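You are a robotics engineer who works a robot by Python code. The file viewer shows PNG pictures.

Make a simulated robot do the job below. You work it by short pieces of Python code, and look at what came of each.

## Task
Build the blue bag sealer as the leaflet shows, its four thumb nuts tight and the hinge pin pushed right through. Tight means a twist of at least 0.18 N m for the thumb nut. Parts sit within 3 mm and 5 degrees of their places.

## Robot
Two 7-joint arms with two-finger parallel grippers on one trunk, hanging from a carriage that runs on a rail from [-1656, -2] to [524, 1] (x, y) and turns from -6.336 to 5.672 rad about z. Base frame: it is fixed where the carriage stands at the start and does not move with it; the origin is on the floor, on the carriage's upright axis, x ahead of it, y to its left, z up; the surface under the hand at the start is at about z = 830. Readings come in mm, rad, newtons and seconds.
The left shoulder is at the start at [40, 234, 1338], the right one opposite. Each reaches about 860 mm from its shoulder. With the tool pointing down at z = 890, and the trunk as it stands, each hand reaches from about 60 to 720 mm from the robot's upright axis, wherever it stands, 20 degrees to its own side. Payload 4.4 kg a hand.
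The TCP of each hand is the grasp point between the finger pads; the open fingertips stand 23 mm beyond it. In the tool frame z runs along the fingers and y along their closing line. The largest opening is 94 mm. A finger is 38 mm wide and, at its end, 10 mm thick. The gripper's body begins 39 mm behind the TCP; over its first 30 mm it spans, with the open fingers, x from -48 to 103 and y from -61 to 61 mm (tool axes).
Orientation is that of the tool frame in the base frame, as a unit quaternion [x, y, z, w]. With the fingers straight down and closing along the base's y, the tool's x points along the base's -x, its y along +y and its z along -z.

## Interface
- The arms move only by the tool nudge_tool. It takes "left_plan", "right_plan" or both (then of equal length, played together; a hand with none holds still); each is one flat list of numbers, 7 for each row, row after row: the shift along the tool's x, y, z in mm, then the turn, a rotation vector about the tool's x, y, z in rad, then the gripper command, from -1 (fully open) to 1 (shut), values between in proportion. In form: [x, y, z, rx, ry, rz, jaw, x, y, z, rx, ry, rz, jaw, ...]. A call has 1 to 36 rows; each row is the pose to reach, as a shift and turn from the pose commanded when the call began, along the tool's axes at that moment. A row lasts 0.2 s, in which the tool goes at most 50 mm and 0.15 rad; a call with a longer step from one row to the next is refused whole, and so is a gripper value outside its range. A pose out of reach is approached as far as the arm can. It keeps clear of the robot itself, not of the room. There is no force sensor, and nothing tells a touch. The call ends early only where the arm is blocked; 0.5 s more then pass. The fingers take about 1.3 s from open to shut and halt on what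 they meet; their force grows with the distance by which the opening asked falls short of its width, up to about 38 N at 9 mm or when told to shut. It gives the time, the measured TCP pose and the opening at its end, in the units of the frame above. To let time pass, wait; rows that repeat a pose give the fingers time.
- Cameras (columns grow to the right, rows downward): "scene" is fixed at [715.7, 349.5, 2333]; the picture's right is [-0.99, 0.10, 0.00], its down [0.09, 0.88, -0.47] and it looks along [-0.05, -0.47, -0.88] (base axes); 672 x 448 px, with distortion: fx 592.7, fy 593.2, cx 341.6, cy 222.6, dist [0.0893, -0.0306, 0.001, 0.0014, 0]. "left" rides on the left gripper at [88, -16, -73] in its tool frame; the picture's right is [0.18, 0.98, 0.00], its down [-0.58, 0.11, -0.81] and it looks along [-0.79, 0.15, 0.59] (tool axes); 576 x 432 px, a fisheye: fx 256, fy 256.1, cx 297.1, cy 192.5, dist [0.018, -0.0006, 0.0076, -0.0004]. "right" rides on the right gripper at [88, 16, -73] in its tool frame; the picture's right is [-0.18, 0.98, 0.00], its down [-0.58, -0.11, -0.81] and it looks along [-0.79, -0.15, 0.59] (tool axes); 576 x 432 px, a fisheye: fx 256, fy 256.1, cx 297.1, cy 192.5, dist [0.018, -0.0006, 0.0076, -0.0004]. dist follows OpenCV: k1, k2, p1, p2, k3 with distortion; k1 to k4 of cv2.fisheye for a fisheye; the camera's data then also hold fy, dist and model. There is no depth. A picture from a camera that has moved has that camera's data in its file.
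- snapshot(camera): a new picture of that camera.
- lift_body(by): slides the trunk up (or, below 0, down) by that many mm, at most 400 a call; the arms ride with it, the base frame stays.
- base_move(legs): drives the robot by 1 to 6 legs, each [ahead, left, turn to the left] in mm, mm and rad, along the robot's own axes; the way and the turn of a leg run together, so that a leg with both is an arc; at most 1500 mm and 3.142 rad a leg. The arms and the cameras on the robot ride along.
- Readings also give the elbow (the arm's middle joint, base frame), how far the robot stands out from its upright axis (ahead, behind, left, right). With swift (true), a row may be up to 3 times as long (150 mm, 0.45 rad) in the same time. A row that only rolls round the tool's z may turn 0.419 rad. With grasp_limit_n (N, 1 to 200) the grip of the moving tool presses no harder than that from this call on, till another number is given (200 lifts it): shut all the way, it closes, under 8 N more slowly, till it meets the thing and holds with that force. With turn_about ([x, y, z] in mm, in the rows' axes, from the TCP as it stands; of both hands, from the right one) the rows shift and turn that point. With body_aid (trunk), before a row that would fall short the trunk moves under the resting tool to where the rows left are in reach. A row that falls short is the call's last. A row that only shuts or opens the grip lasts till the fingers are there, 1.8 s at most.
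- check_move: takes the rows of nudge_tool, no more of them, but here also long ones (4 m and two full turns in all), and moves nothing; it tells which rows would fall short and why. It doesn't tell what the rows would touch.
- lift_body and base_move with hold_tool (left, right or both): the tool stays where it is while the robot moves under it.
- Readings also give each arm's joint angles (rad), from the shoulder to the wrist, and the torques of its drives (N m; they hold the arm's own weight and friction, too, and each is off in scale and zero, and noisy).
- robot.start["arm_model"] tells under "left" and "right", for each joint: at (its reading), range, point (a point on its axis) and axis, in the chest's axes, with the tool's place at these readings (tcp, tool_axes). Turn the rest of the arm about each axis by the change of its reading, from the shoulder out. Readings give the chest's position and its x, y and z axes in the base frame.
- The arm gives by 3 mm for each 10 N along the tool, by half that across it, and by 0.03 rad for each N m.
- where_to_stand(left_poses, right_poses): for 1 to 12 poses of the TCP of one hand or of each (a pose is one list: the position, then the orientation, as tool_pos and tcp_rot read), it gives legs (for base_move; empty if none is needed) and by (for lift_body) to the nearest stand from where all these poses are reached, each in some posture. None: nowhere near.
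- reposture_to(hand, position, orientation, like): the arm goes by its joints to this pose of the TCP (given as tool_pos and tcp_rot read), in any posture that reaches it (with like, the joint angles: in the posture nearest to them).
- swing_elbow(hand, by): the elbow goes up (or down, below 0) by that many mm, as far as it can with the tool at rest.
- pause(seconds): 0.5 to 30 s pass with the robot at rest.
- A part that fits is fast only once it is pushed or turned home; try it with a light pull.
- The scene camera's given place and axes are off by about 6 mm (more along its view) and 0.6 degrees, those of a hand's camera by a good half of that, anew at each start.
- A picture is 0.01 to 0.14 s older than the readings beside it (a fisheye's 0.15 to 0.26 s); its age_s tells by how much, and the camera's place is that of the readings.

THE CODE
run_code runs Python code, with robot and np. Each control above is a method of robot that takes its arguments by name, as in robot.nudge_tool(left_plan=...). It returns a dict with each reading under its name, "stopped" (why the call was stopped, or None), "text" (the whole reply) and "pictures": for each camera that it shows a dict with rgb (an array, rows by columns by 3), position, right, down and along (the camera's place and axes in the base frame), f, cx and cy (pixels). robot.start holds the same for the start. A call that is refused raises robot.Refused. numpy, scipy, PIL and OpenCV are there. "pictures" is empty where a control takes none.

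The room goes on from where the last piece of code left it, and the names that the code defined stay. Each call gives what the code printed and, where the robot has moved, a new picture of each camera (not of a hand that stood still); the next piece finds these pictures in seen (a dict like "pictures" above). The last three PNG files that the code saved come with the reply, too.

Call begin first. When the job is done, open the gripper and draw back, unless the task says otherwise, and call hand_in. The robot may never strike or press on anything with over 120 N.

Request:
begin()

```text
The code runs in /workdir/runs/start0.
time_s: 0.0
left_tool_pos: [545.4, -48.9, 1155.0]
left_tcp_rot: [0.0, 1.0, 0.001, 0.0]
left_width: 93.8
left_joint angles: [1.15, 0.016, -1.002, 1.384, 1.004, -1.986, 1.122]
left_joint torques: [25.56, -3.09, 6.92, 4.75, 0.01, 0.01, -0.11]
left_elbow: [388.3, 213.3, 1199.9]
right_tool_pos: [389.3, -483.7, 1196.6]
right_tcp_rot: [0.0, 1.0, 0.001, 0.0]
right_width: 94.0
right_joint angles: [0.412, 1.433, -0.255, 2.011, -1.618, 1.768, -2.662]
right_joint torques: [9.81, 15.1, 8.52, 0.4, 0.08, 0.05, 0.07]
right_elbow: [89.9, -603.8, 1295.2]
trunk travel left (down, up): [-475.0, 295.0]
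robot x, y, heading: [-3.4, 2.6, 0.002]
stands out: [596.0, 94.0, 305.0, 677.0]
chest position: [0.4, 0.1, 1338.6]
chest axes: [[1.0, 0.0, 0.0], [0.0, 1.0, 0.0], [0.0, 0.0, 1.0]]
at 0 s; pictures: scene, right, left
```

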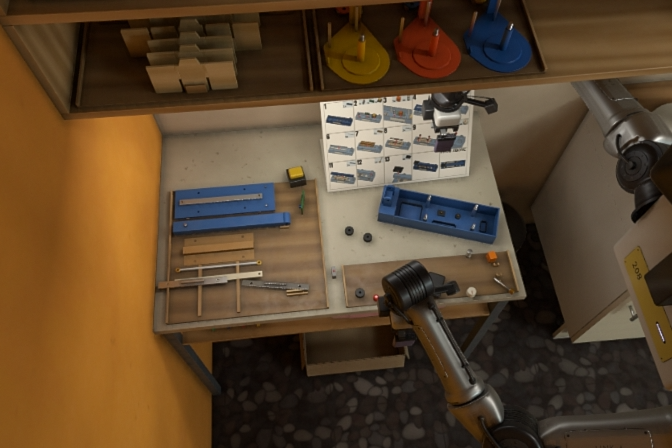

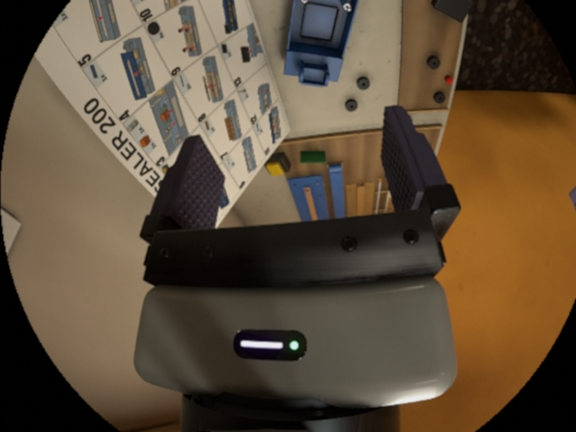

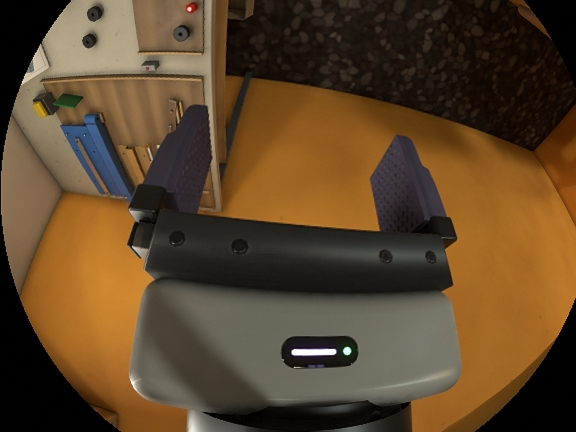

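```python
import numpy as np, cv2
from PIL import Image
s=robot.start
print(s.keys())
for k,v in s.items():
    if k not in('pictures','text'): print(k,v)
for k,p in s['pictures'].items():
    print(k,{a:b for a,b in p.items() if a!='rgb'})
def save(img,name,scale=1,box=None):
    if box is not None:
        x0,y0,x1,y1=box; img=img[y0:y1,x0:x1]
    im=cv2.resize(img,None,fx=scale,fy=scale,interpolation=cv2.INTER_CUBIC)
    Image.fromarray(im).save(name)
save(s['pictures']['scene']['rgb'],'a.png',4,(140,80,540,350))
save(s['pictures']['scene']['rgb'],'b.png',7,(310,85,490,200))
```

```text
dict_keys(['stopped', 'text', 'time_s', 'left_tool_pos', 'left_tcp_rot', 'left_width', 'left_joint angles', 'left_joint torques', 'left_elbow', 'right_tool_pos', 'right_tcp_rot', 'right_width', 'right_joint angles', 'right_joint torques', 'right_elbow', 'trunk travel left (down, up)', 'robot x, y, heading', 'stands out', 'chest position', 'chest axes', 'pictures', 'arm_model'])
stopped None
time_s 0.0
left_tool_pos [545.4, -48.9, 1155.0]
left_tcp_rot [0.0, 1.0, 0.001, 0.0]
left_width 93.8
left_joint angles [1.15, 0.016, -1.002, 1.384, 1.004, -1.986, 1.122]
left_joint torques [25.56, -3.09, 6.92, 4.75, 0.01, 0.01, -0.11]
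left_elbow [388.3, 213.3, 1199.9]
right_tool_pos [389.3, -483.7, 1196.6]
right_tcp_rot [0.0, 1.0, 0.001, 0.0]
right_width 94.0
right_joint angles [0.412, 1.433, -0.255, 2.011, -1.618, 1.768, -2.662]
right_joint torques [9.81, 15.1, 8.52, 0.4, 0.08, 0.05, 0.07]
right_elbow [89.9, -603.8, 1295.2]
trunk travel left (down, up) [-475.0, 295.0]
robot x, y, heading [-3.4, 2.6, 0.002]
stands out [596.0, 94.0, 305.0, 677.0]
chest position [0.4, 0.1, 1338.6]
chest axes [[1.0, 0.0, 0.0], [0.0, 1.0, 0.0], [0.0, 0.0, 1.0]]
arm_model {'left': {'at': [1.15, 0.01553, -1.00095, 1.38474, 1.00391, -1.98566, 1.1219], 'range': [[-1.15192, 2.96706], [-0.40143, 2.56563], [-2.56563, 2.56563], [0.03491, 2.51327], [-2.86234, 2.86234], [-2.00713, 2.00713], [-3.00197, 3.00197]], 'point': [[40.0, 161.4, 0.0], [40.0, 234.3, 0.0], [142.5, 236.1, -45.9], [389.0, 213.8, -137.7], [457.1, 133.3, -111.1], [545.0, -49.2, -21.9], [545.0, -49.2, -76.9]], 'axis': [[0.0, -1.0, 0.0], [0.4085, 0.0, 0.9127], [-0.9126, -0.0155, 0.4085], [-0.3364, -0.5394, -0.772], [-0.3971, 0.8245, -0.4031], [-0.901, -0.4339, 0.0], [0.0, 0.0, 1.0]], 'slides': [False, False, False, False, False, False, False], 'tcp': [545.0, -49.2, -183.9], 'tool_axes': [[-1.0, 0.0, 0.0], [0.0, 1.0, 0.0], [0.0, 0.0, -1.0]]}, 'right': {'at': [0.41103, 1.43379, -0.25412, 2.01044, -1.61757, 1.76872, -2.66128], 'range': [[-1.15192, 2.96706], [-0.40143, 2.56563], [-2.56563, 2.56563], [0.03491, 2.51327], [-2.86234, 2.86234], [-2.00713, 2.00713], [-3.00197, 3.00197]], 'point': [[40.0, -161.4, 0.0], [40.0, -234.4, 0.0], [46.1, -345.6, -14.1], [91.3, -604.3, -41.9], [196.6, -584.7, -22.9], [389.1, -484.5, 20.6], [389.1, -484.5, -34.4]], 'axis': [[0.0, -1.0, 0.0], [-0.9167, 0.0, -0.3996], [0.0546, -0.9906, -0.1253], [-0.1526, -0.1323, 0.9794], [0.8697, 0.4527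, 0.1966], [-0.4618, 0.887, 0.0], [0.0, 0.0001, -1.0]], 'slides': [False, False, False, False, False, False, False], 'tcp': [389.1, -484.5, -141.4], 'tool_axes': [[-1.0, 0.0004, 0.0], [0.0004, 1.0, 0.0001], [0.0, 0.0001, -1.0]]}}
scene {'position': array([ 715.7,  349.5, 2333. ]), 'right': array([-0.9946,  0.104 ,  0.    ]), 'down': array([ 0.0918,  0.8779, -0.47  ]), 'along': array([-0.0489, -0.4675, -0.8826]), 'f': 592.7, 'cx': 341.6, 'cy': 222.6, 'fy': 593.2, 'dist': array([ 0.0893, -0.0306,  0.001 ,  0.0014,  0.    ]), 'model': 'radial', 'age_s': 0.032}
right {'position': array([ 302.1, -468.9, 1269. ]), 'right': array([ 1.851e-01,  9.827e-01, -1.000e-04]), 'down': array([ 0.5816, -0.1094,  0.8061]), 'along': array([ 0.7922, -0.1493, -0.5917]), 'f': 256.0, 'cx': 297.1, 'cy': 192.5, 'fy': 256.1, 'dist': array([ 0.018 , -0.0006,  0.0076, -0.0004]), 'model': 'fisheye', 'age_s': 0.226}
left {'position': array([ 457.5,  -67.2, 1228.4]), 'right': array([-0.1841,  0.9829,  0.0016]), 'down': array([0.5827, 0.1078, 0.8055]), 'along': array([ 0.7916,  0.1494, -0.5925]), 'f': 256.0, 'cx': 297.1, 'cy': 192.5, 'fy': 256.1, 'dist': array([ 0.018 , -0.0006,  0.0076, -0.0004]), 'model': 'fisheye', 'age_s': 0.212}
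at 0 s; pictures: a.png, b.png
```

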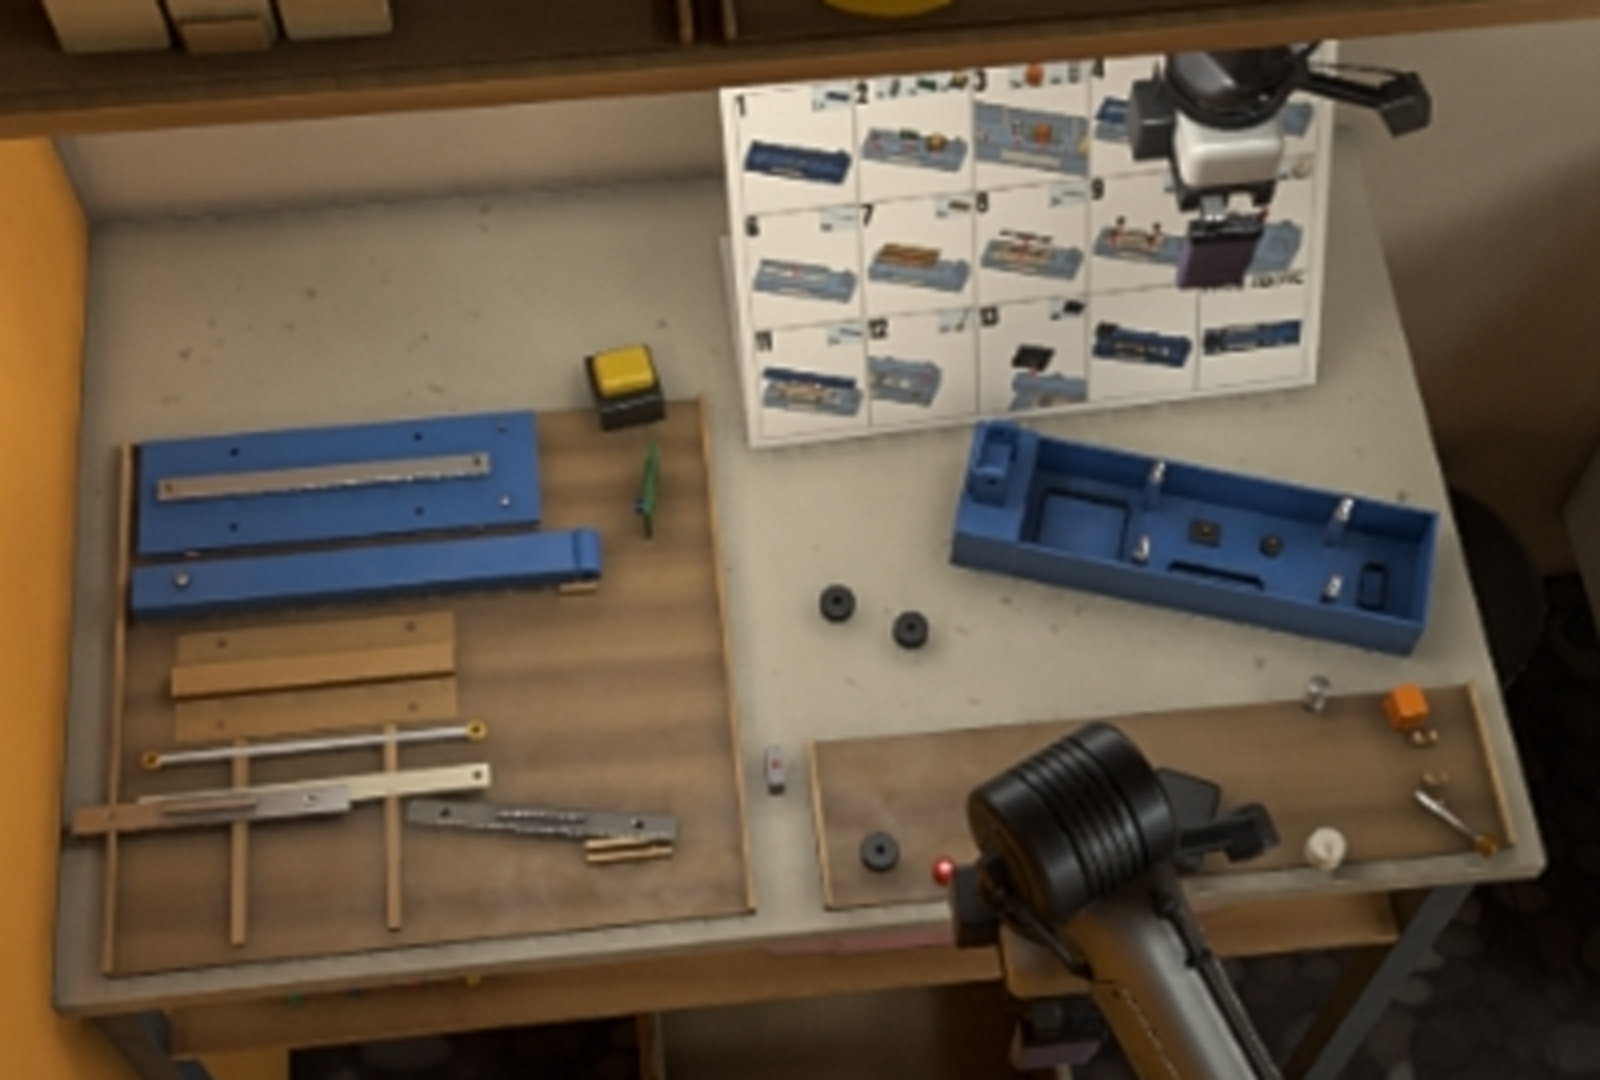

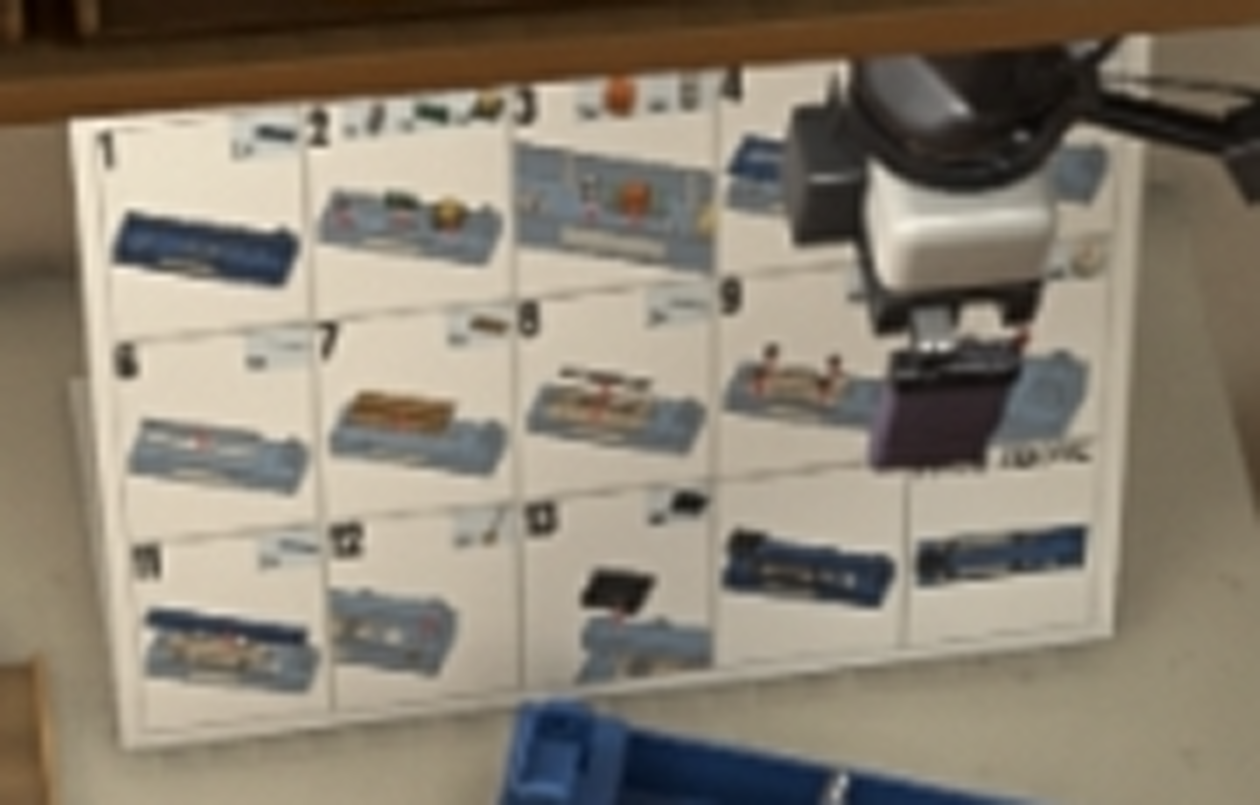

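```python
from scipy.spatial.transform import Rotation as Rot
import time, pickle
def Kof(p): return np.array([[p['f'],0,p['cx']],[0,p['fy'],p['cy']],[0,0,1.]])
def Rof(p):
    R=np.stack([p['right'],p['down'],p['along']],1); u,_,vt=np.linalg.svd(R); return u@vt
def rays(p,uv):
    uv=np.array(uv,float).reshape(-1,1,2)
    if p['model']=='fisheye':
        x=(uv[:,0,0]-p['cx'])/p['f']; y=(uv[:,0,1]-p['cy'])/p['fy']
        td=np.hypot(x,y); th=td.copy(); k=p['dist']
        for i in range(12):
            t2=th*th
            f=th*(1+k[0]*t2+k[1]*t2**2+k[2]*t2**3+k[3]*t2**4)-td
            df=1+3*k[0]*t2+5*k[1]*t2**2+7*k[2]*t2**3+9*k[3]*t2**4
            th-=f/df
        s=np.sin(th)/np.maximum(td,1e-9)
        d=np.stack([x*s,y*s,np.cos(th)],1)
    else:
        n=cv2.undistortPoints(uv,Kof(p),p['dist']).reshape(-1,2)
        d=np.c_[n,np.ones(len(n))]; d/=np.linalg.norm(d,axis=1)[:,None]
    return d@Rof(p).T
def unproj(p,uv,z):
    d=rays(p,uv); t=(np.array(z)-p['position'][2])/d[:,2]
    return p['position']+d*t[:,None]
def proj(p,P):
    P=np.array(P,float).reshape(-1,3)
    c=(P-p['position'])@Rof(p)
    k=p['dist']
    if p['model']=='fisheye':
        r=np.hypot(c[:,0],c[:,1]); th=np.arctan2(r,c[:,2]); t2=th*th
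        td=th*(1+k[0]*t2+k[1]*t2**2+k[2]*t2**3+k[3]*t2**4)
        s=td/np.maximum(r,1e-9)
        return np.stack([p['cx']+p['f']*c[:,0]*s,p['cy']+p['fy']*c[:,1]*s],1)
    x=c[:,0]/c[:,2]; y=c[:,1]/c[:,2]; r2=x*x+y*y
    q=1+k[0]*r2+k[1]*r2**2+k[4]*r2**3
    xd=x*q+2*k[2]*x*y+k[3]*(r2+2*x*x); yd=y*q+k[2]*(r2+2*y*y)+2*k[3]*x*y
    return np.stack([p['cx']+p['f']*xd,p['cy']+p['fy']*yd],1)
def tri(obs):
    A=np.zeros((3,3)); b=np.zeros(3)
    for p,uv in obs:
        d=rays(p,[uv])[0]; M=np.eye(3)-np.outer(d,d); A+=M; b+=M@p['position']
    X=np.linalg.solve(A,b)
    return X,[np.round(proj(p,X)[0]-np.array(uv),1) for p,uv in obs]
np.set_printoptions(precision=1,suppress=True,linewidth=160)
sc=s['pictures']['scene']
def A2(u,v): return (140+(u+.5)/4-.5,80+(v+.5)/4-.5)
for n,uv in dict(tFL=(55,1010),tFR=(1545,870),tBL=(90,220),tBR=(1355,150),leafBL=(752,445),leafBR=(1315,383),h1=(952,562),h2=(1412,655),nut1=(837,603),nut2=(910,630),nut3=(880,852),trafo=(630,415),pcb=(650,500),cover=(340,490),pin=(1450,815),knob=(1325,850),orange=(1405,710),spring=(1318,695),sw=(775,770),ws1=(80,820),clamp=(540,820)).items():
    print(n,unproj(sc,[A2(*uv)],830)[0])
print(tri([(sc,A2(837,603)),(s['pictures']['right'],(351,105)),(s['pictures']['left'],(89,41))]))
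print(tri([(sc,A2(880,852)),(s['pictures']['right'],(439,98)),(s['pictures']['left'],(182,33))]))
```

```text
tFL [1151.1 -178.1  830. ]
tFR [ 167.3 -171.9  830. ]
tBL [1152.5 -810.7  830. ]
tBR [ 165.4 -775.7  830. ]
leafBL [ 662.5 -556.5  830. ]
leafBR [ 239.6 -566.   830. ]
h1 [ 528.5 -443.8  830. ]
h2 [ 218.5 -337.1  830. ]
nut1 [ 614.4 -419.4  830. ]
nut2 [ 565.3 -392.7  830. ]
nut3 [ 606.3 -228.7  830. ]
trafo [ 750.4 -591.8  830. ]
pcb [ 740.9 -517.6  830. ]
cover [ 965.  -549.4  830. ]
pin [ 220.3 -216.6  830. ]
knob [ 308.9 -200.   830. ]
orange [ 232.7 -296.1  830. ]
spring [ 289.7 -313.3  830. ]
sw [ 671.  -295.6  830. ]
ws1 [1141.1 -309.3  830. ]
clamp [ 833.3 -275.8  830. ]
(array([ 612.8, -416.7,  829.5]), [array([0.7, 0.9]), array([-0.8,  0. ]), array([-0.5,  1.2])])
(array([ 605. , -224.2,  836.4]), [array([0.7, 0.6]), array([-0.3, -0.7]), array([-1.1,  2.1])])
at 0 s; pictures: none, as the robot has not moved
```

```python
save(sc['rgb'],'a.png',2.4)
save(s['pictures']['right']['rgb'],'b.png',2.4)
save(s['pictures']['left']['rgb'],'c.png',2.4)
for z in (1300,1400,1500,1600):
    print(z,unproj(sc,[(65,118),(340,100),(660,77),(50,20)],z))
print(s['text'])
```

```text
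1300 [[1220.4 -511.1 1300. ]
 [ 630.2 -503.2 1300. ]
 [ -76.4 -486.4 1300. ]
 [1282.6 -803.6 1300. ]]
1400 [[1171.6 -427.8 1400. ]
 [ 638.4 -420.6 1400. ]
 [   0.3 -405.4 1400. ]
 [1227.7 -692.  1400. ]]
1500 [[1122.7 -344.5 1500. ]
 [ 646.7 -338.1 1500. ]
 [  76.9 -324.5 1500. ]
 [1172.9 -580.3 1500. ]]
1600 [[1073.8 -261.2 1600. ]
 [ 655.  -255.5 1600. ]
 [ 153.6 -243.6 1600. ]
 [1118.  -468.7 1600. ]]
time_s: 0.0
left_tool_pos: [545.4, -48.9, 1155.0]
left_tcp_rot: [0.0, 1.0, 0.001, 0.0]
left_width: 93.8
left_joint angles: [1.15, 0.016, -1.002, 1.384, 1.004, -1.986, 1.122]
left_joint torques: [25.56, -3.09, 6.92, 4.75, 0.01, 0.01, -0.11]
left_elbow: [388.3, 213.3, 1199.9]
right_tool_pos: [389.3, -483.7, 1196.6]
right_tcp_rot: [0.0, 1.0, 0.001, 0.0]
right_width: 94.0
right_joint angles: [0.412, 1.433, -0.255, 2.011, -1.618, 1.768, -2.662]
right_joint torques: [9.81, 15.1, 8.52, 0.4, 0.08, 0.05, 0.07]
right_elbow: [89.9, -603.8, 1295.2]
trunk travel left (down, up): [-475.0, 295.0]
robot x, y, heading: [-3.4, 2.6, 0.002]
stands out: [596.0, 94.0, 305.0, 677.0]
chest position: [0.4, 0.1, 1338.6]
chest axes: [[1.0, 0.0, 0.0], [0.0, 1.0, 0.0], [0.0, 0.0, 1.0]]
at 0 s; pictures: a.png, b.png, c.png
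```

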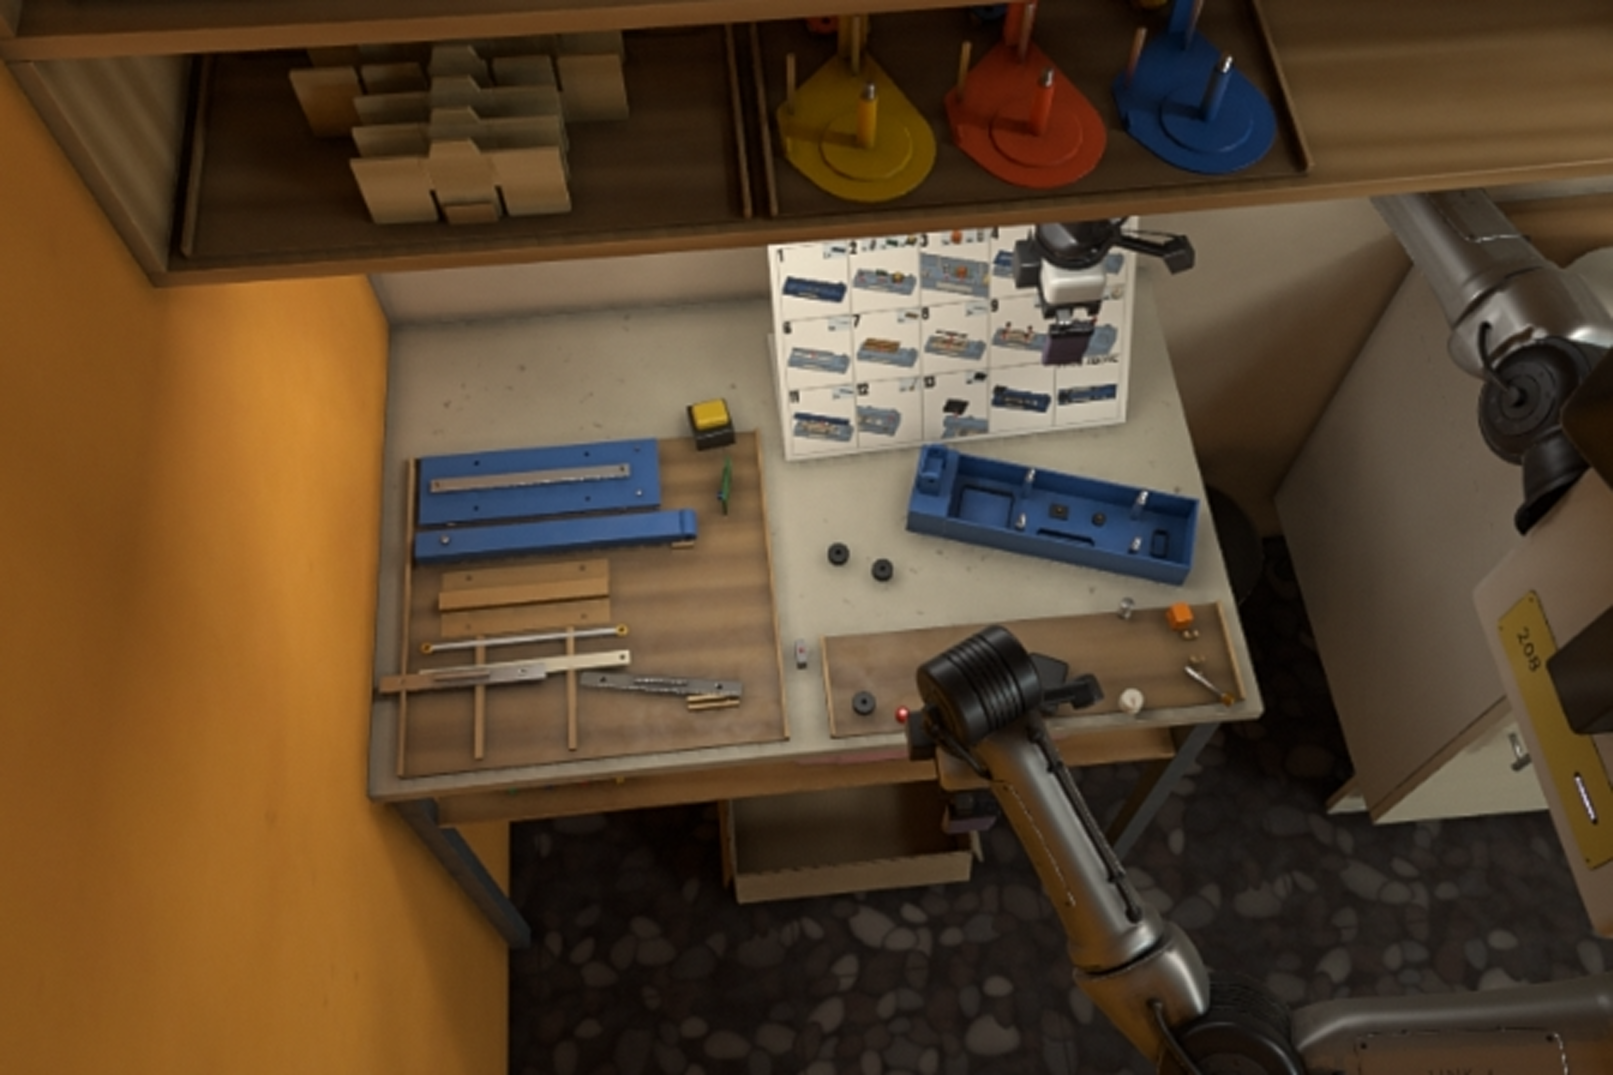

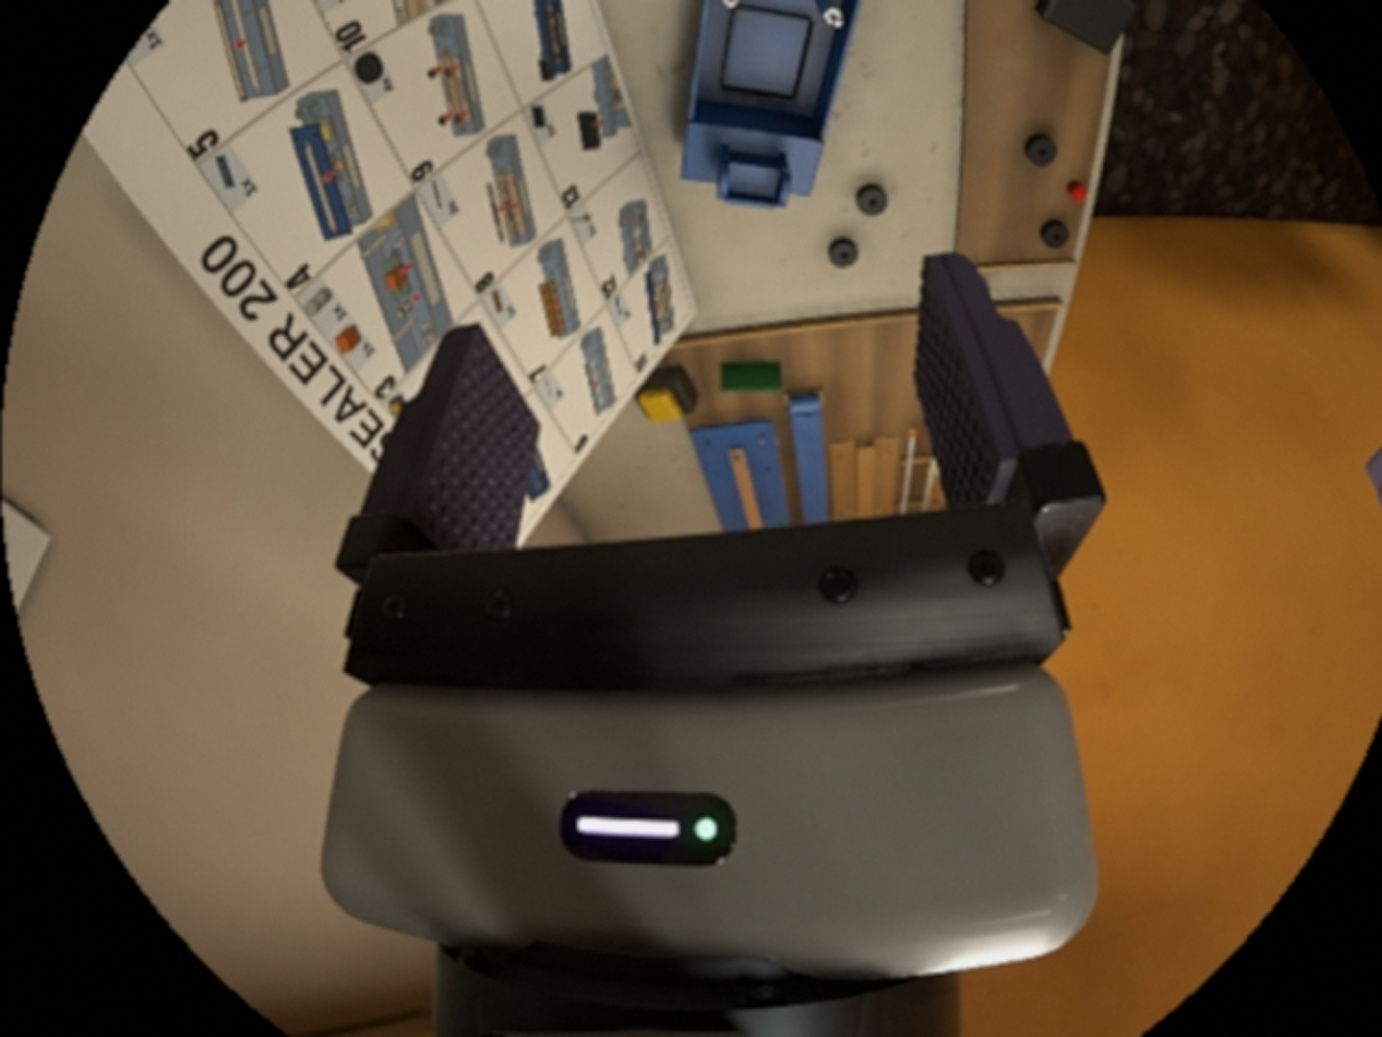

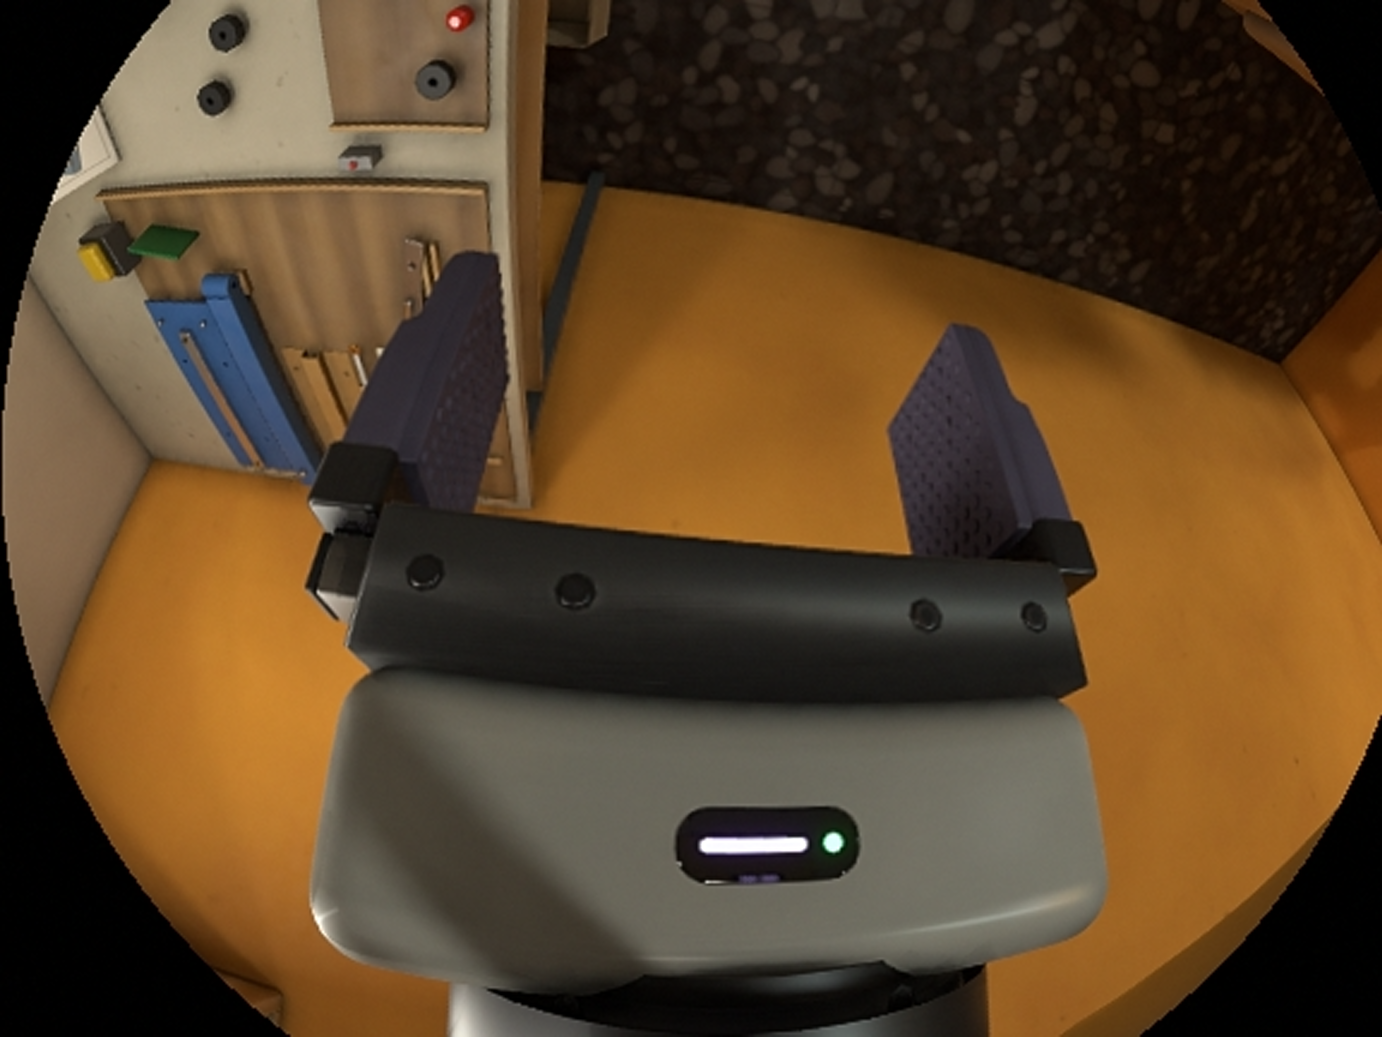

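```python
AM=s['arm_model']
ST={'r':s}
cmd={}
JAW={'left':-1.0,'right':-1.0}
def meas(h,r=None):
    r=r or ST['r']
    return np.array(r[h+'_tool_pos'],float),Rot.from_quat(r[h+'_tcp_rot']).as_matrix()
def resync(h=None):
    for k in ([h] if h else ['left','right']): cmd[k]=meas(k)
resync()
def upd(r):
    ST['r']=r
    if r.get('stopped'): print('STOPPED:',r['stopped'])
    return r
def Rdown(yaw,tilt=0.0):
    # yaw(deg): heading of the camera's view (tool -x) in base; tilt(deg)>0: fingers lean toward the camera side, camera looks more steeply down
    a=np.radians(yaw)
    x=-np.array([np.cos(a),np.sin(a),0]); z=np.array([0,0,-1.]); y=np.cross(z,x)
    R=np.stack([x,y,z],1)
    return R@Rot.from_rotvec([0,np.radians(tilt),0]).as_matrix()
def fk(h,q,allp=False,r=None):
    r=r or ST['r']; m=AM[h]
    T=np.eye(4); pts=[]
    for i in range(7):
        p=np.array(m['point'][i]); a=np.array(m['axis'][i]); a=a/np.linalg.norm(a)
        pts.append((T@np.r_[p,1])[:3])
        R=Rot.from_rotvec(a*(q[i]-m['at'][i])).as_matrix()
        M=np.eye(4); M[:3,:3]=R; M[:3,3]=p-R@p
        T=T@M
    C=np.array(r['chest axes']).T; c=np.array(r['chest position'])
    P=c+C@(T@np.r_[m['tcp'],1])[:3]; R=C@T[:3,:3]@np.array(m['tool_axes']).T
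    if allp: return P,R,np.array([c+C@p for p in pts])
    return P,R
def jaw_of(w): return float(np.clip(1-2*w/94.,-1,1))
def mkrows(h,way,step=40,rstep=0.12):
    # way: list of (pos,R,jaw)
    p0,R0=cmd[h]; pc,Rc=p0,R0; rows=[]; poses=[]
    for (p,R,j) in way:
        p=np.array(p,float); rv=Rot.from_matrix(Rc.T@R).as_rotvec()
        n=max(1,int(np.ceil(max(np.linalg.norm(p-pc)/step,np.linalg.norm(rv)/rstep)-1e-9)))
        for i in range(1,n+1):
            poses.append((pc+(p-pc)*i/n,Rc@Rot.from_rotvec(rv*i/n).as_matrix(),j))
        pc,Rc=p,R
    return poses
def torows(h,poses):
    p0,R0=cmd[h]; out=[]
    for p,R,j in poses:
        out+=list(R0.T@(p-p0))+list(Rot.from_matrix(R0.T@R).as_rotvec())+[j]
    return [float(v) for v in out]
def play(h,poses,**kw):
    i=0
    while i<len(poses):
        ch=[]
        for ps in poses[i:i+36]:
            if ch and np.linalg.norm(Rot.from_matrix(cmd[h][1].T@ps[1]).as_rotvec())>2.9: break
            ch.append(ps)
        i+=len(ch)
        r=upd(robot.nudge_tool(**{h+'_plan':torows(h,ch)},**kw))
        JAW[h]=ch[-1][2]
        if r.get('stopped'):
            print(r['text'][:600]); resync(h); return r
        cmd[h]=(ch[-1][0],ch[-1][1])
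        pm,Rm=meas(h)
        if np.linalg.norm(pm-cmd[h][0])>12 or np.linalg.norm(Rot.from_matrix(Rm.T@cmd[h][1]).as_rotvec())>0.08:
            print('FAR from command',pm,cmd[h][0]); print(r['text'][:700]); r['stopped']='far'; resync(h); return r
    return r
def mv(h,p=None,R=None,w=None,step=40,rstep=0.12,d=None,**kw):
    p=cmd[h][0] if p is None else np.array(p,float)
    if d is not None: p=p+np.array(d,float)
    R=cmd[h][1] if R is None else R
    j=JAW[h] if w is None else jaw_of(w)
    return play(h,mkrows(h,[(p,R,j)],step,rstep),**kw)
def chk(h,p,R):
    r=robot.check_move(**{h+'_plan':torows(h,[(np.array(p,float),R,JAW[h])])}); return r['text']
def stat(h=None):
    r=ST['r']
    for k in ([h] if h else ['left','right']):
        p,R=meas(k)
        print(k,'p',p,'dp',p-cmd[k][0],'drot(deg,base)',np.degrees(Rot.from_matrix(R@cmd[k][1].T).as_rotvec()),'w',r[k+'_width'],'q',np.round(r[k+'_joint angles'],2).tolist(),'elb',r[k+'_elbow'])
print(Rdown(0))
print(fk('left',s['left_joint angles']))
print(chk('right',[380,-250,1150],Rdown(0)))
print(chk('left',[400,200,1150],Rdown(0)))
```

```text
[[-1.  0.  0.]
 [ 0.  1.  0.]
 [ 0.  0. -1.]]
(array([ 545.5,  -48.7, 1154.2]), array([[-1., -0., -0.],
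       [-0.,  1.,  0.],
       [ 0.,  0., -1.]]))
every row is in reach
every row is in reach
at 0 s; pictures: scene
```

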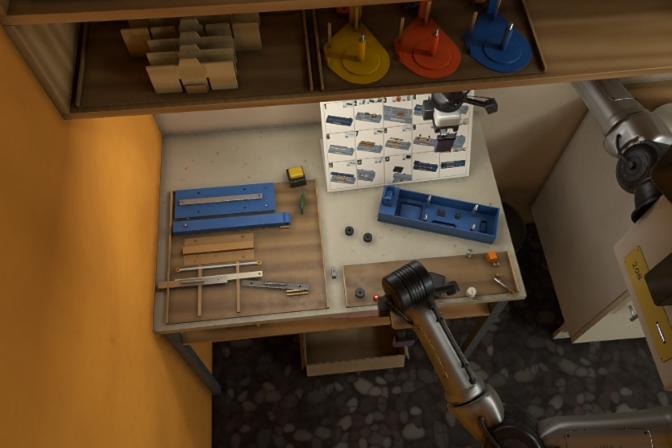

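```python
r=mv('right',[389,-470,1150],Rdown(0)); stat('right')
r=mv('right',[380,-250,1130],Rdown(0)); stat('right')
r=mv('left',[400,230,1130],Rdown(0)); stat()
print(r['text'])
```

```text
right p [ 388.7 -471.5 1150.6] dp [-0.3 -1.5  0.6] drot(deg,base) [0.1 0.  0. ] w 94.0 q [0.33, 1.41, -0.3, 2.04, -1.69, 1.67, -2.63] elb [93.2, -602.4, 1284.3]
right p [ 378.9 -249.7 1130.9] dp [-1.1  0.3  0.9] drot(deg,base) [-0.2 -0.1 -0.1] w 94.0 q [0.95, 0.99, -0.99, 2.31, -1.79, 1.82, -1.94] elb [234.9, -533.5, 1218.7]
left p [ 398.1  227.4 1126.2] dp [-1.9 -2.6 -3.8] drot(deg,base) [0.1 0.  0. ] w 93.8 q [1.21, 0.97, -1.31, 2.25, 1.39, -1.67, 1.24] elb [266.3, 526.5, 1263.4]
right p [ 378.9 -249.5 1129.9] dp [-1.1  0.5 -0.1] drot(deg,base) [ 0.  -0.1  0.1] w 94.0 q [0.94, 0.99, -0.99, 2.31, -1.79, 1.82, -1.95] elb [236.3, -535.2, 1218.6]
time_s: 4.9
left_tool_pos: [398.1, 227.4, 1126.2]
left_tcp_rot: [0.0, 1.0, 0.001, 0.0]
left_width: 93.8
left_joint angles: [1.21, 0.969, -1.307, 2.246, 1.389, -1.667, 1.241]
left_joint torques: [17.9, 2.58, 8.72, 2.25, -0.2, -0.22, 0.07]
left_elbow: [266.3, 526.5, 1263.4]
right_tool_pos: [378.9, -249.5, 1129.9]
right_tcp_rot: [-0.001, 1.0, 0.0, 0.001]
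right_width: 94.0
right_joint angles: [0.944, 0.991, -0.986, 2.311, -1.791, 1.817, -1.948]
right_joint torques: [14.39, 4.68, 7.31, 1.57, 0.11, 0.1, 0.06]
right_elbow: [236.3, -535.2, 1218.6]
left joints allow a turn about the tool's z of: [4.189, -1.745]
trunk travel left (down, up): [-475.0, 295.0]
robot x, y, heading: [-3.4, 2.6, 0.002]
stands out: [448.0, 94.0, 598.0, 610.0]
chest position: [-0.1, 0.3, 1338.0]
chest axes: [[1.0, -0.0001, 0.0001], [0.0001, 1.0, 0.0], [-0.0001, 0.0, 1.0]]
at 5 s; pictures: scene, right, left
```

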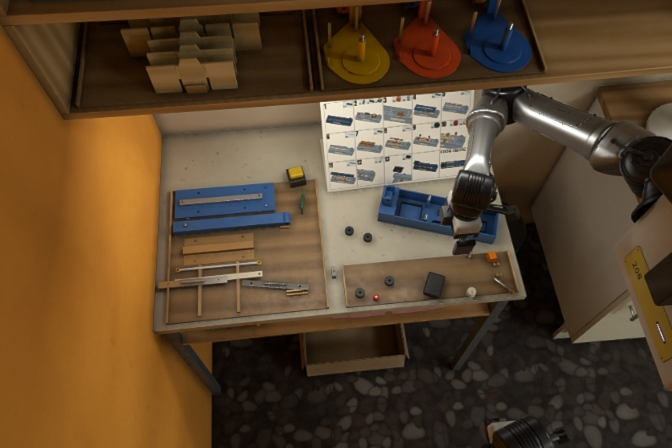

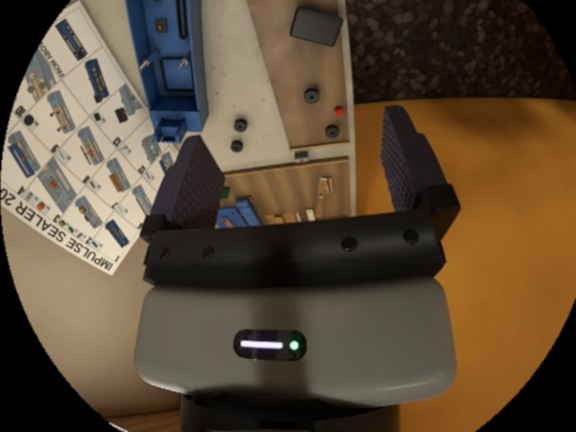

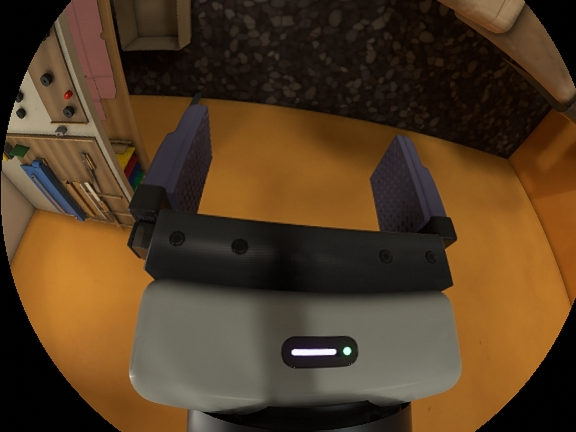

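```python
sc0=seen['scene']
r=upd(robot.pause(seconds=0.5)); stat()
r=upd(robot.lift_body(by=-40))
r=upd(robot.base_move(legs=[[400,0,0],[0,0,-np.pi/2]])); resync(); stat(); print(r['text'])
```

```text
left p [ 398.2  227.1 1126. ] dp [-1.8 -2.9 -4. ] drot(deg,base) [0.1 0.  0. ] w 93.8 q [1.21, 0.97, -1.31, 2.24, 1.39, -1.67, 1.24] elb [265.0, 526.0, 1263.5]
right p [ 378.8 -249.3 1129.8] dp [-1.2  0.7 -0.2] drot(deg,base) [ 0.  -0.1  0.1] w 94.0 q [0.94, 0.99, -0.99, 2.31, -1.79, 1.82, -1.95] elb [235.8, -533.2, 1222.7]
left p [ 620.1 -400.3 1086.2] dp [0. 0. 0.] drot(deg,base) [0. 0. 0.] w 93.8 q [1.23, 0.97, -1.33, 2.25, 1.4, -1.66, 1.25] elb [918.1, -272.7, 1223.4]
right p [ 142.5 -377.9 1090.6] dp [0. 0. 0.] drot(deg,base) [0. 0. 0.] w 94.0 q [0.96, 1.0, -1.0, 2.31, -1.78, 1.81, -1.94] elb [-142.2, -228.8, 1182.2]
time_s: 12.7
left_tool_pos: [620.1, -400.3, 1086.2]
left_tcp_rot: [0.71, 0.704, 0.0, 0.0]
left_width: 93.8
left_joint angles: [1.23, 0.969, -1.328, 2.246, 1.398, -1.658, 1.246]
left_joint torques: [18.08, 2.87, 8.53, 2.21, -0.13, 0.03, -0.09]
left_elbow: [918.1, -272.7, 1223.4]
right_tool_pos: [142.5, -377.9, 1090.6]
right_tcp_rot: [0.711, 0.704, 0.0, 0.0]
right_width: 94.0
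right_joint angles: [0.958, 0.995, -1.0, 2.311, -1.785, 1.81, -1.944]
right_joint torques: [14.02, 5.04, 7.41, 1.62, 0.13, 0.09, 0.07]
right_elbow: [-142.2, -228.8, 1182.2]
trunk travel left (down, up): [-434.0, 336.0]
robot x, y, heading: [393.3, 2.6, -1.576]
stands out: [448.0, 94.0, 597.0, 611.0]
chest position: [394.5, 1.1, 1296.1]
chest axes: [[-0.0086, -1.0, 0.0], [1.0, -0.0086, -0.0004], [0.0004, 0.0, 1.0]]
at 13 s; pictures: scene, right, left
```

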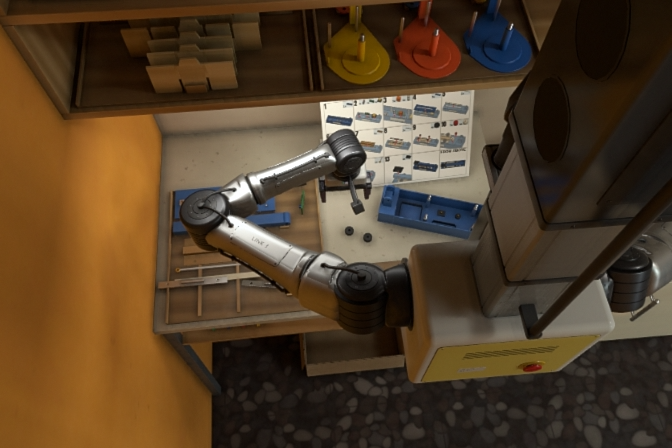

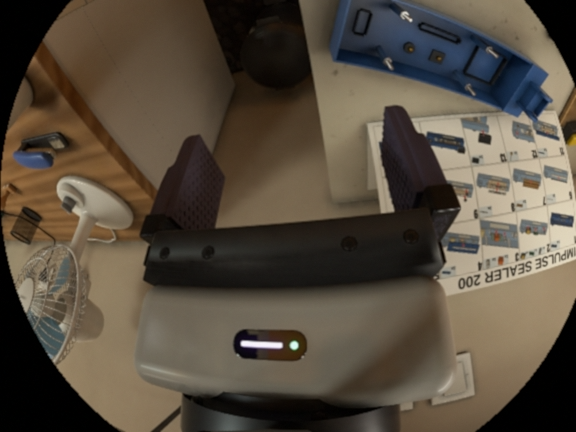

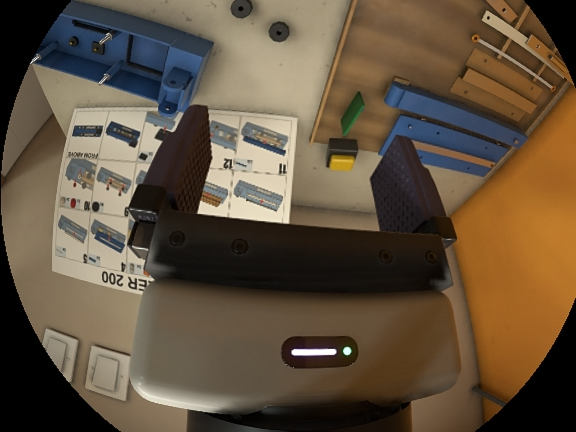

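```python
L=seen['left']; Rr=seen['right']; S=seen['scene']
print(tri([(L,(297,117)),(S,(327.5,191))]))
print(tri([(L,(74,107)),(S,(469,175.5)),(Rr,(367,123))]))
# panel number corners
print(unproj(L,[(297,117),(74,107)],832))
d=rays(L,[(52,272)])[0]
for x in (235,240,245): 
    t=(x-L['position'][0])/d[0]; print(L['position']+t*d)
save(L['rgb'],'a.png',3,(0,0,400,330))
save(Rr['rgb'],'b.png',3,(250,0,576,330))
for uv in [(90,215),(40,300),(60,360),(150,195),(30,50)]:
    print(uv,rays(Rr,[uv]),Rr['position'],unproj(Rr,[uv],900))
```

```text
(array([ 658.6, -593.3,  774.7]), [array([ 1.5, -1.6]), array([ 0.7, -1.2])])
(array([ 228.4, -569. ,  824.5]), [array([1.8, 0.1]), array([ 2.5, -0.3]), array([ 2.5, -0.7])])
[[ 648.9 -555.3  832. ]
 [ 232.1 -562.9  832. ]]
[ 235.  -714.2 1093. ]
[ 240.  -708.8 1093.9]
[ 245.  -703.4 1094.8]
(90, 215) [[-0.8 -0.5 -0.3]] [ 158.9 -288.7 1163.8] [[-461.5 -634.3  900. ]]
(40, 300) [[-0.9 -0.4 -0. ]] [ 158.9 -288.7 1163.8] [[-11961.2  -6033.2    900. ]]
(60, 360) [[-0.8 -0.5  0.1]] [ 158.9 -288.7 1163.8] [[1701.1  659.4  900. ]]
(150, 195) [[-0.7 -0.6 -0.5]] [ 158.9 -288.7 1163.8] [[-197.6 -593.4  900. ]]
(30, 50) [[-0.8  0.1 -0.6]] [ 158.9 -288.7 1163.8] [[-198.9 -256.5  900. ]]
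at 13 s; pictures: a.png, b.png
```

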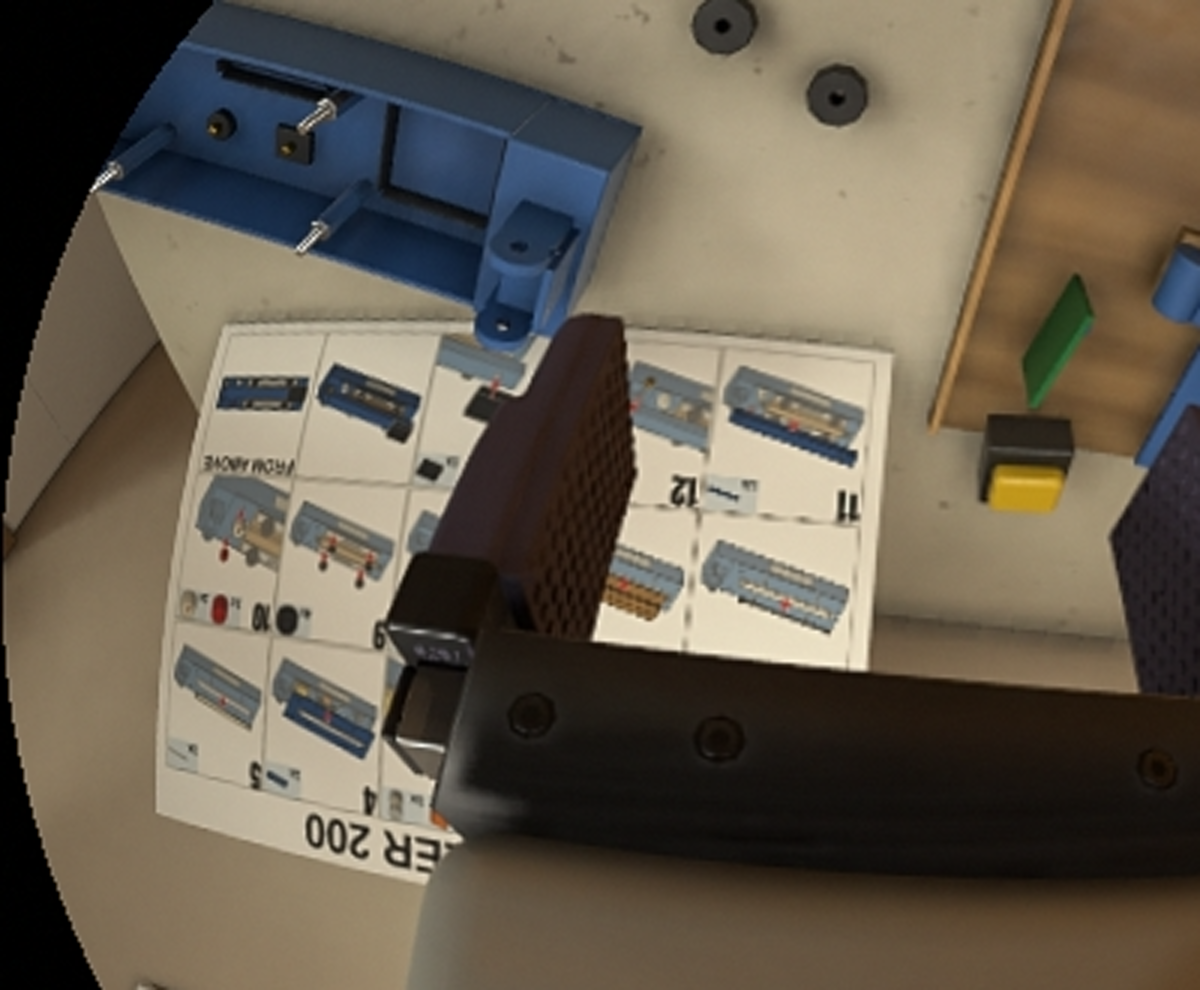

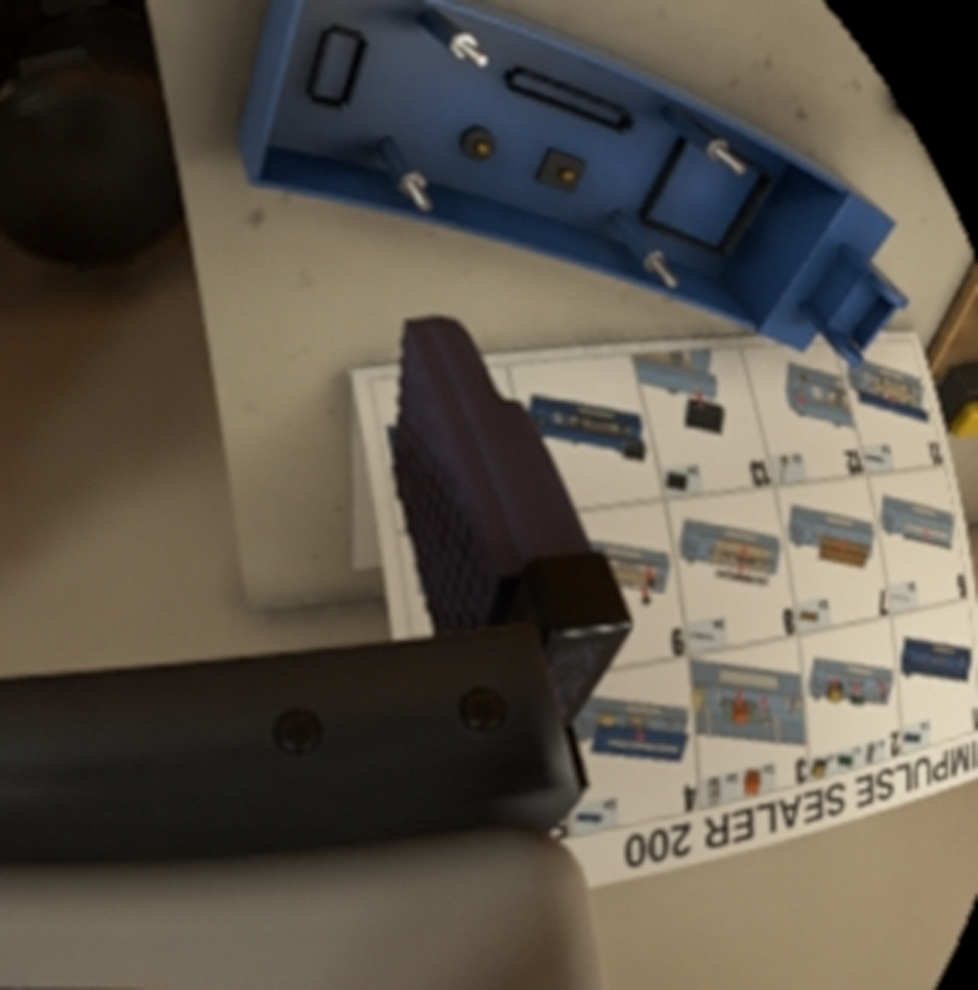

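```python
CAM={'left':np.array([88,-16,-73.]),'right':np.array([88,16,-73.])}
def lookpose(h,target,R,D,a=40):
    sgn=1 if h=='left' else -1
    hdir=np.array([-88,16*sgn,0.]); hdir/=np.linalg.norm(hdir)
    d=hdir*np.sin(np.radians(a))+np.array([0,0,1.])*np.cos(np.radians(a))
    return np.array(target,float)-D*(R@d)-R@CAM[h]
def snap(c):
    r=robot.snapshot(camera=c); return r['pictures'][c]
def warp(p,O,ex,ey,w,h,res=0.25,interp=cv2.INTER_CUBIC):
    us,vs=np.meshgrid(np.arange(int(w/res))*res,np.arange(int(h/res))*res)
    P=np.array(O)+us.reshape(-1,1)*np.array(ex)+vs.reshape(-1,1)*np.array(ey)
    uv=proj(p,P).astype(np.float32).reshape(us.shape+(2,))
    return cv2.remap(p['rgb'],uv[...,0],uv[...,1],interp)
LB=np.array([650,-556,832.]); lex=np.array([-418,-8,0.]); lex/=np.linalg.norm(lex)
lback=np.array([-lex[1],lex[0],0]); 
lup=lback*np.cos(np.radians(60))+np.array([0,0,1])*np.sin(np.radians(60))
ln=np.cross(lex,lup); print(lex,lup,ln)
def cell(i,j): return LB+lex*(50+80*j)+lup*(215-82*i)
R=Rdown(-90,-20); print(R)
for i in range(3):
    p=lookpose('left',cell(i,0),R,200); print(p,(p-LB)@ln, chk('left',p,R), chk('left',lookpose('left',cell(i,4),R,200),R))
print(tri([(L,(168,108.5)),(Rr,(250+850/3,352/3))]))
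print(tri([(L,(100,84)),(Rr,(250+673/3,284/3))]))
```

```text
[-1. -0.  0.] [ 0.  -0.5  0.9] [-0.   0.9  0.5]
[[-0.   1.   0. ]
 [ 0.9  0.  -0.3]
 [-0.3  0.  -0.9]]
[ 595.1 -600.8 1080.4] 86.2864016590435 every row is in reach every row is in reach
[ 594.3 -559.8 1009.4] 86.28640165904345 every row is in reach every row is in reach
[ 593.5 -518.9  938.4] 86.28640165904346 every row is in reach every row is in reach
(array([ 478.6, -502.2,  913.7]), [array([-0.1,  1. ]), array([-0. , -0.8])])
(array([ 368. , -478.5,  891.4]), [array([ 0. , -0.1]), array([0. , 0.1])])
at 13 s; pictures: scene
```

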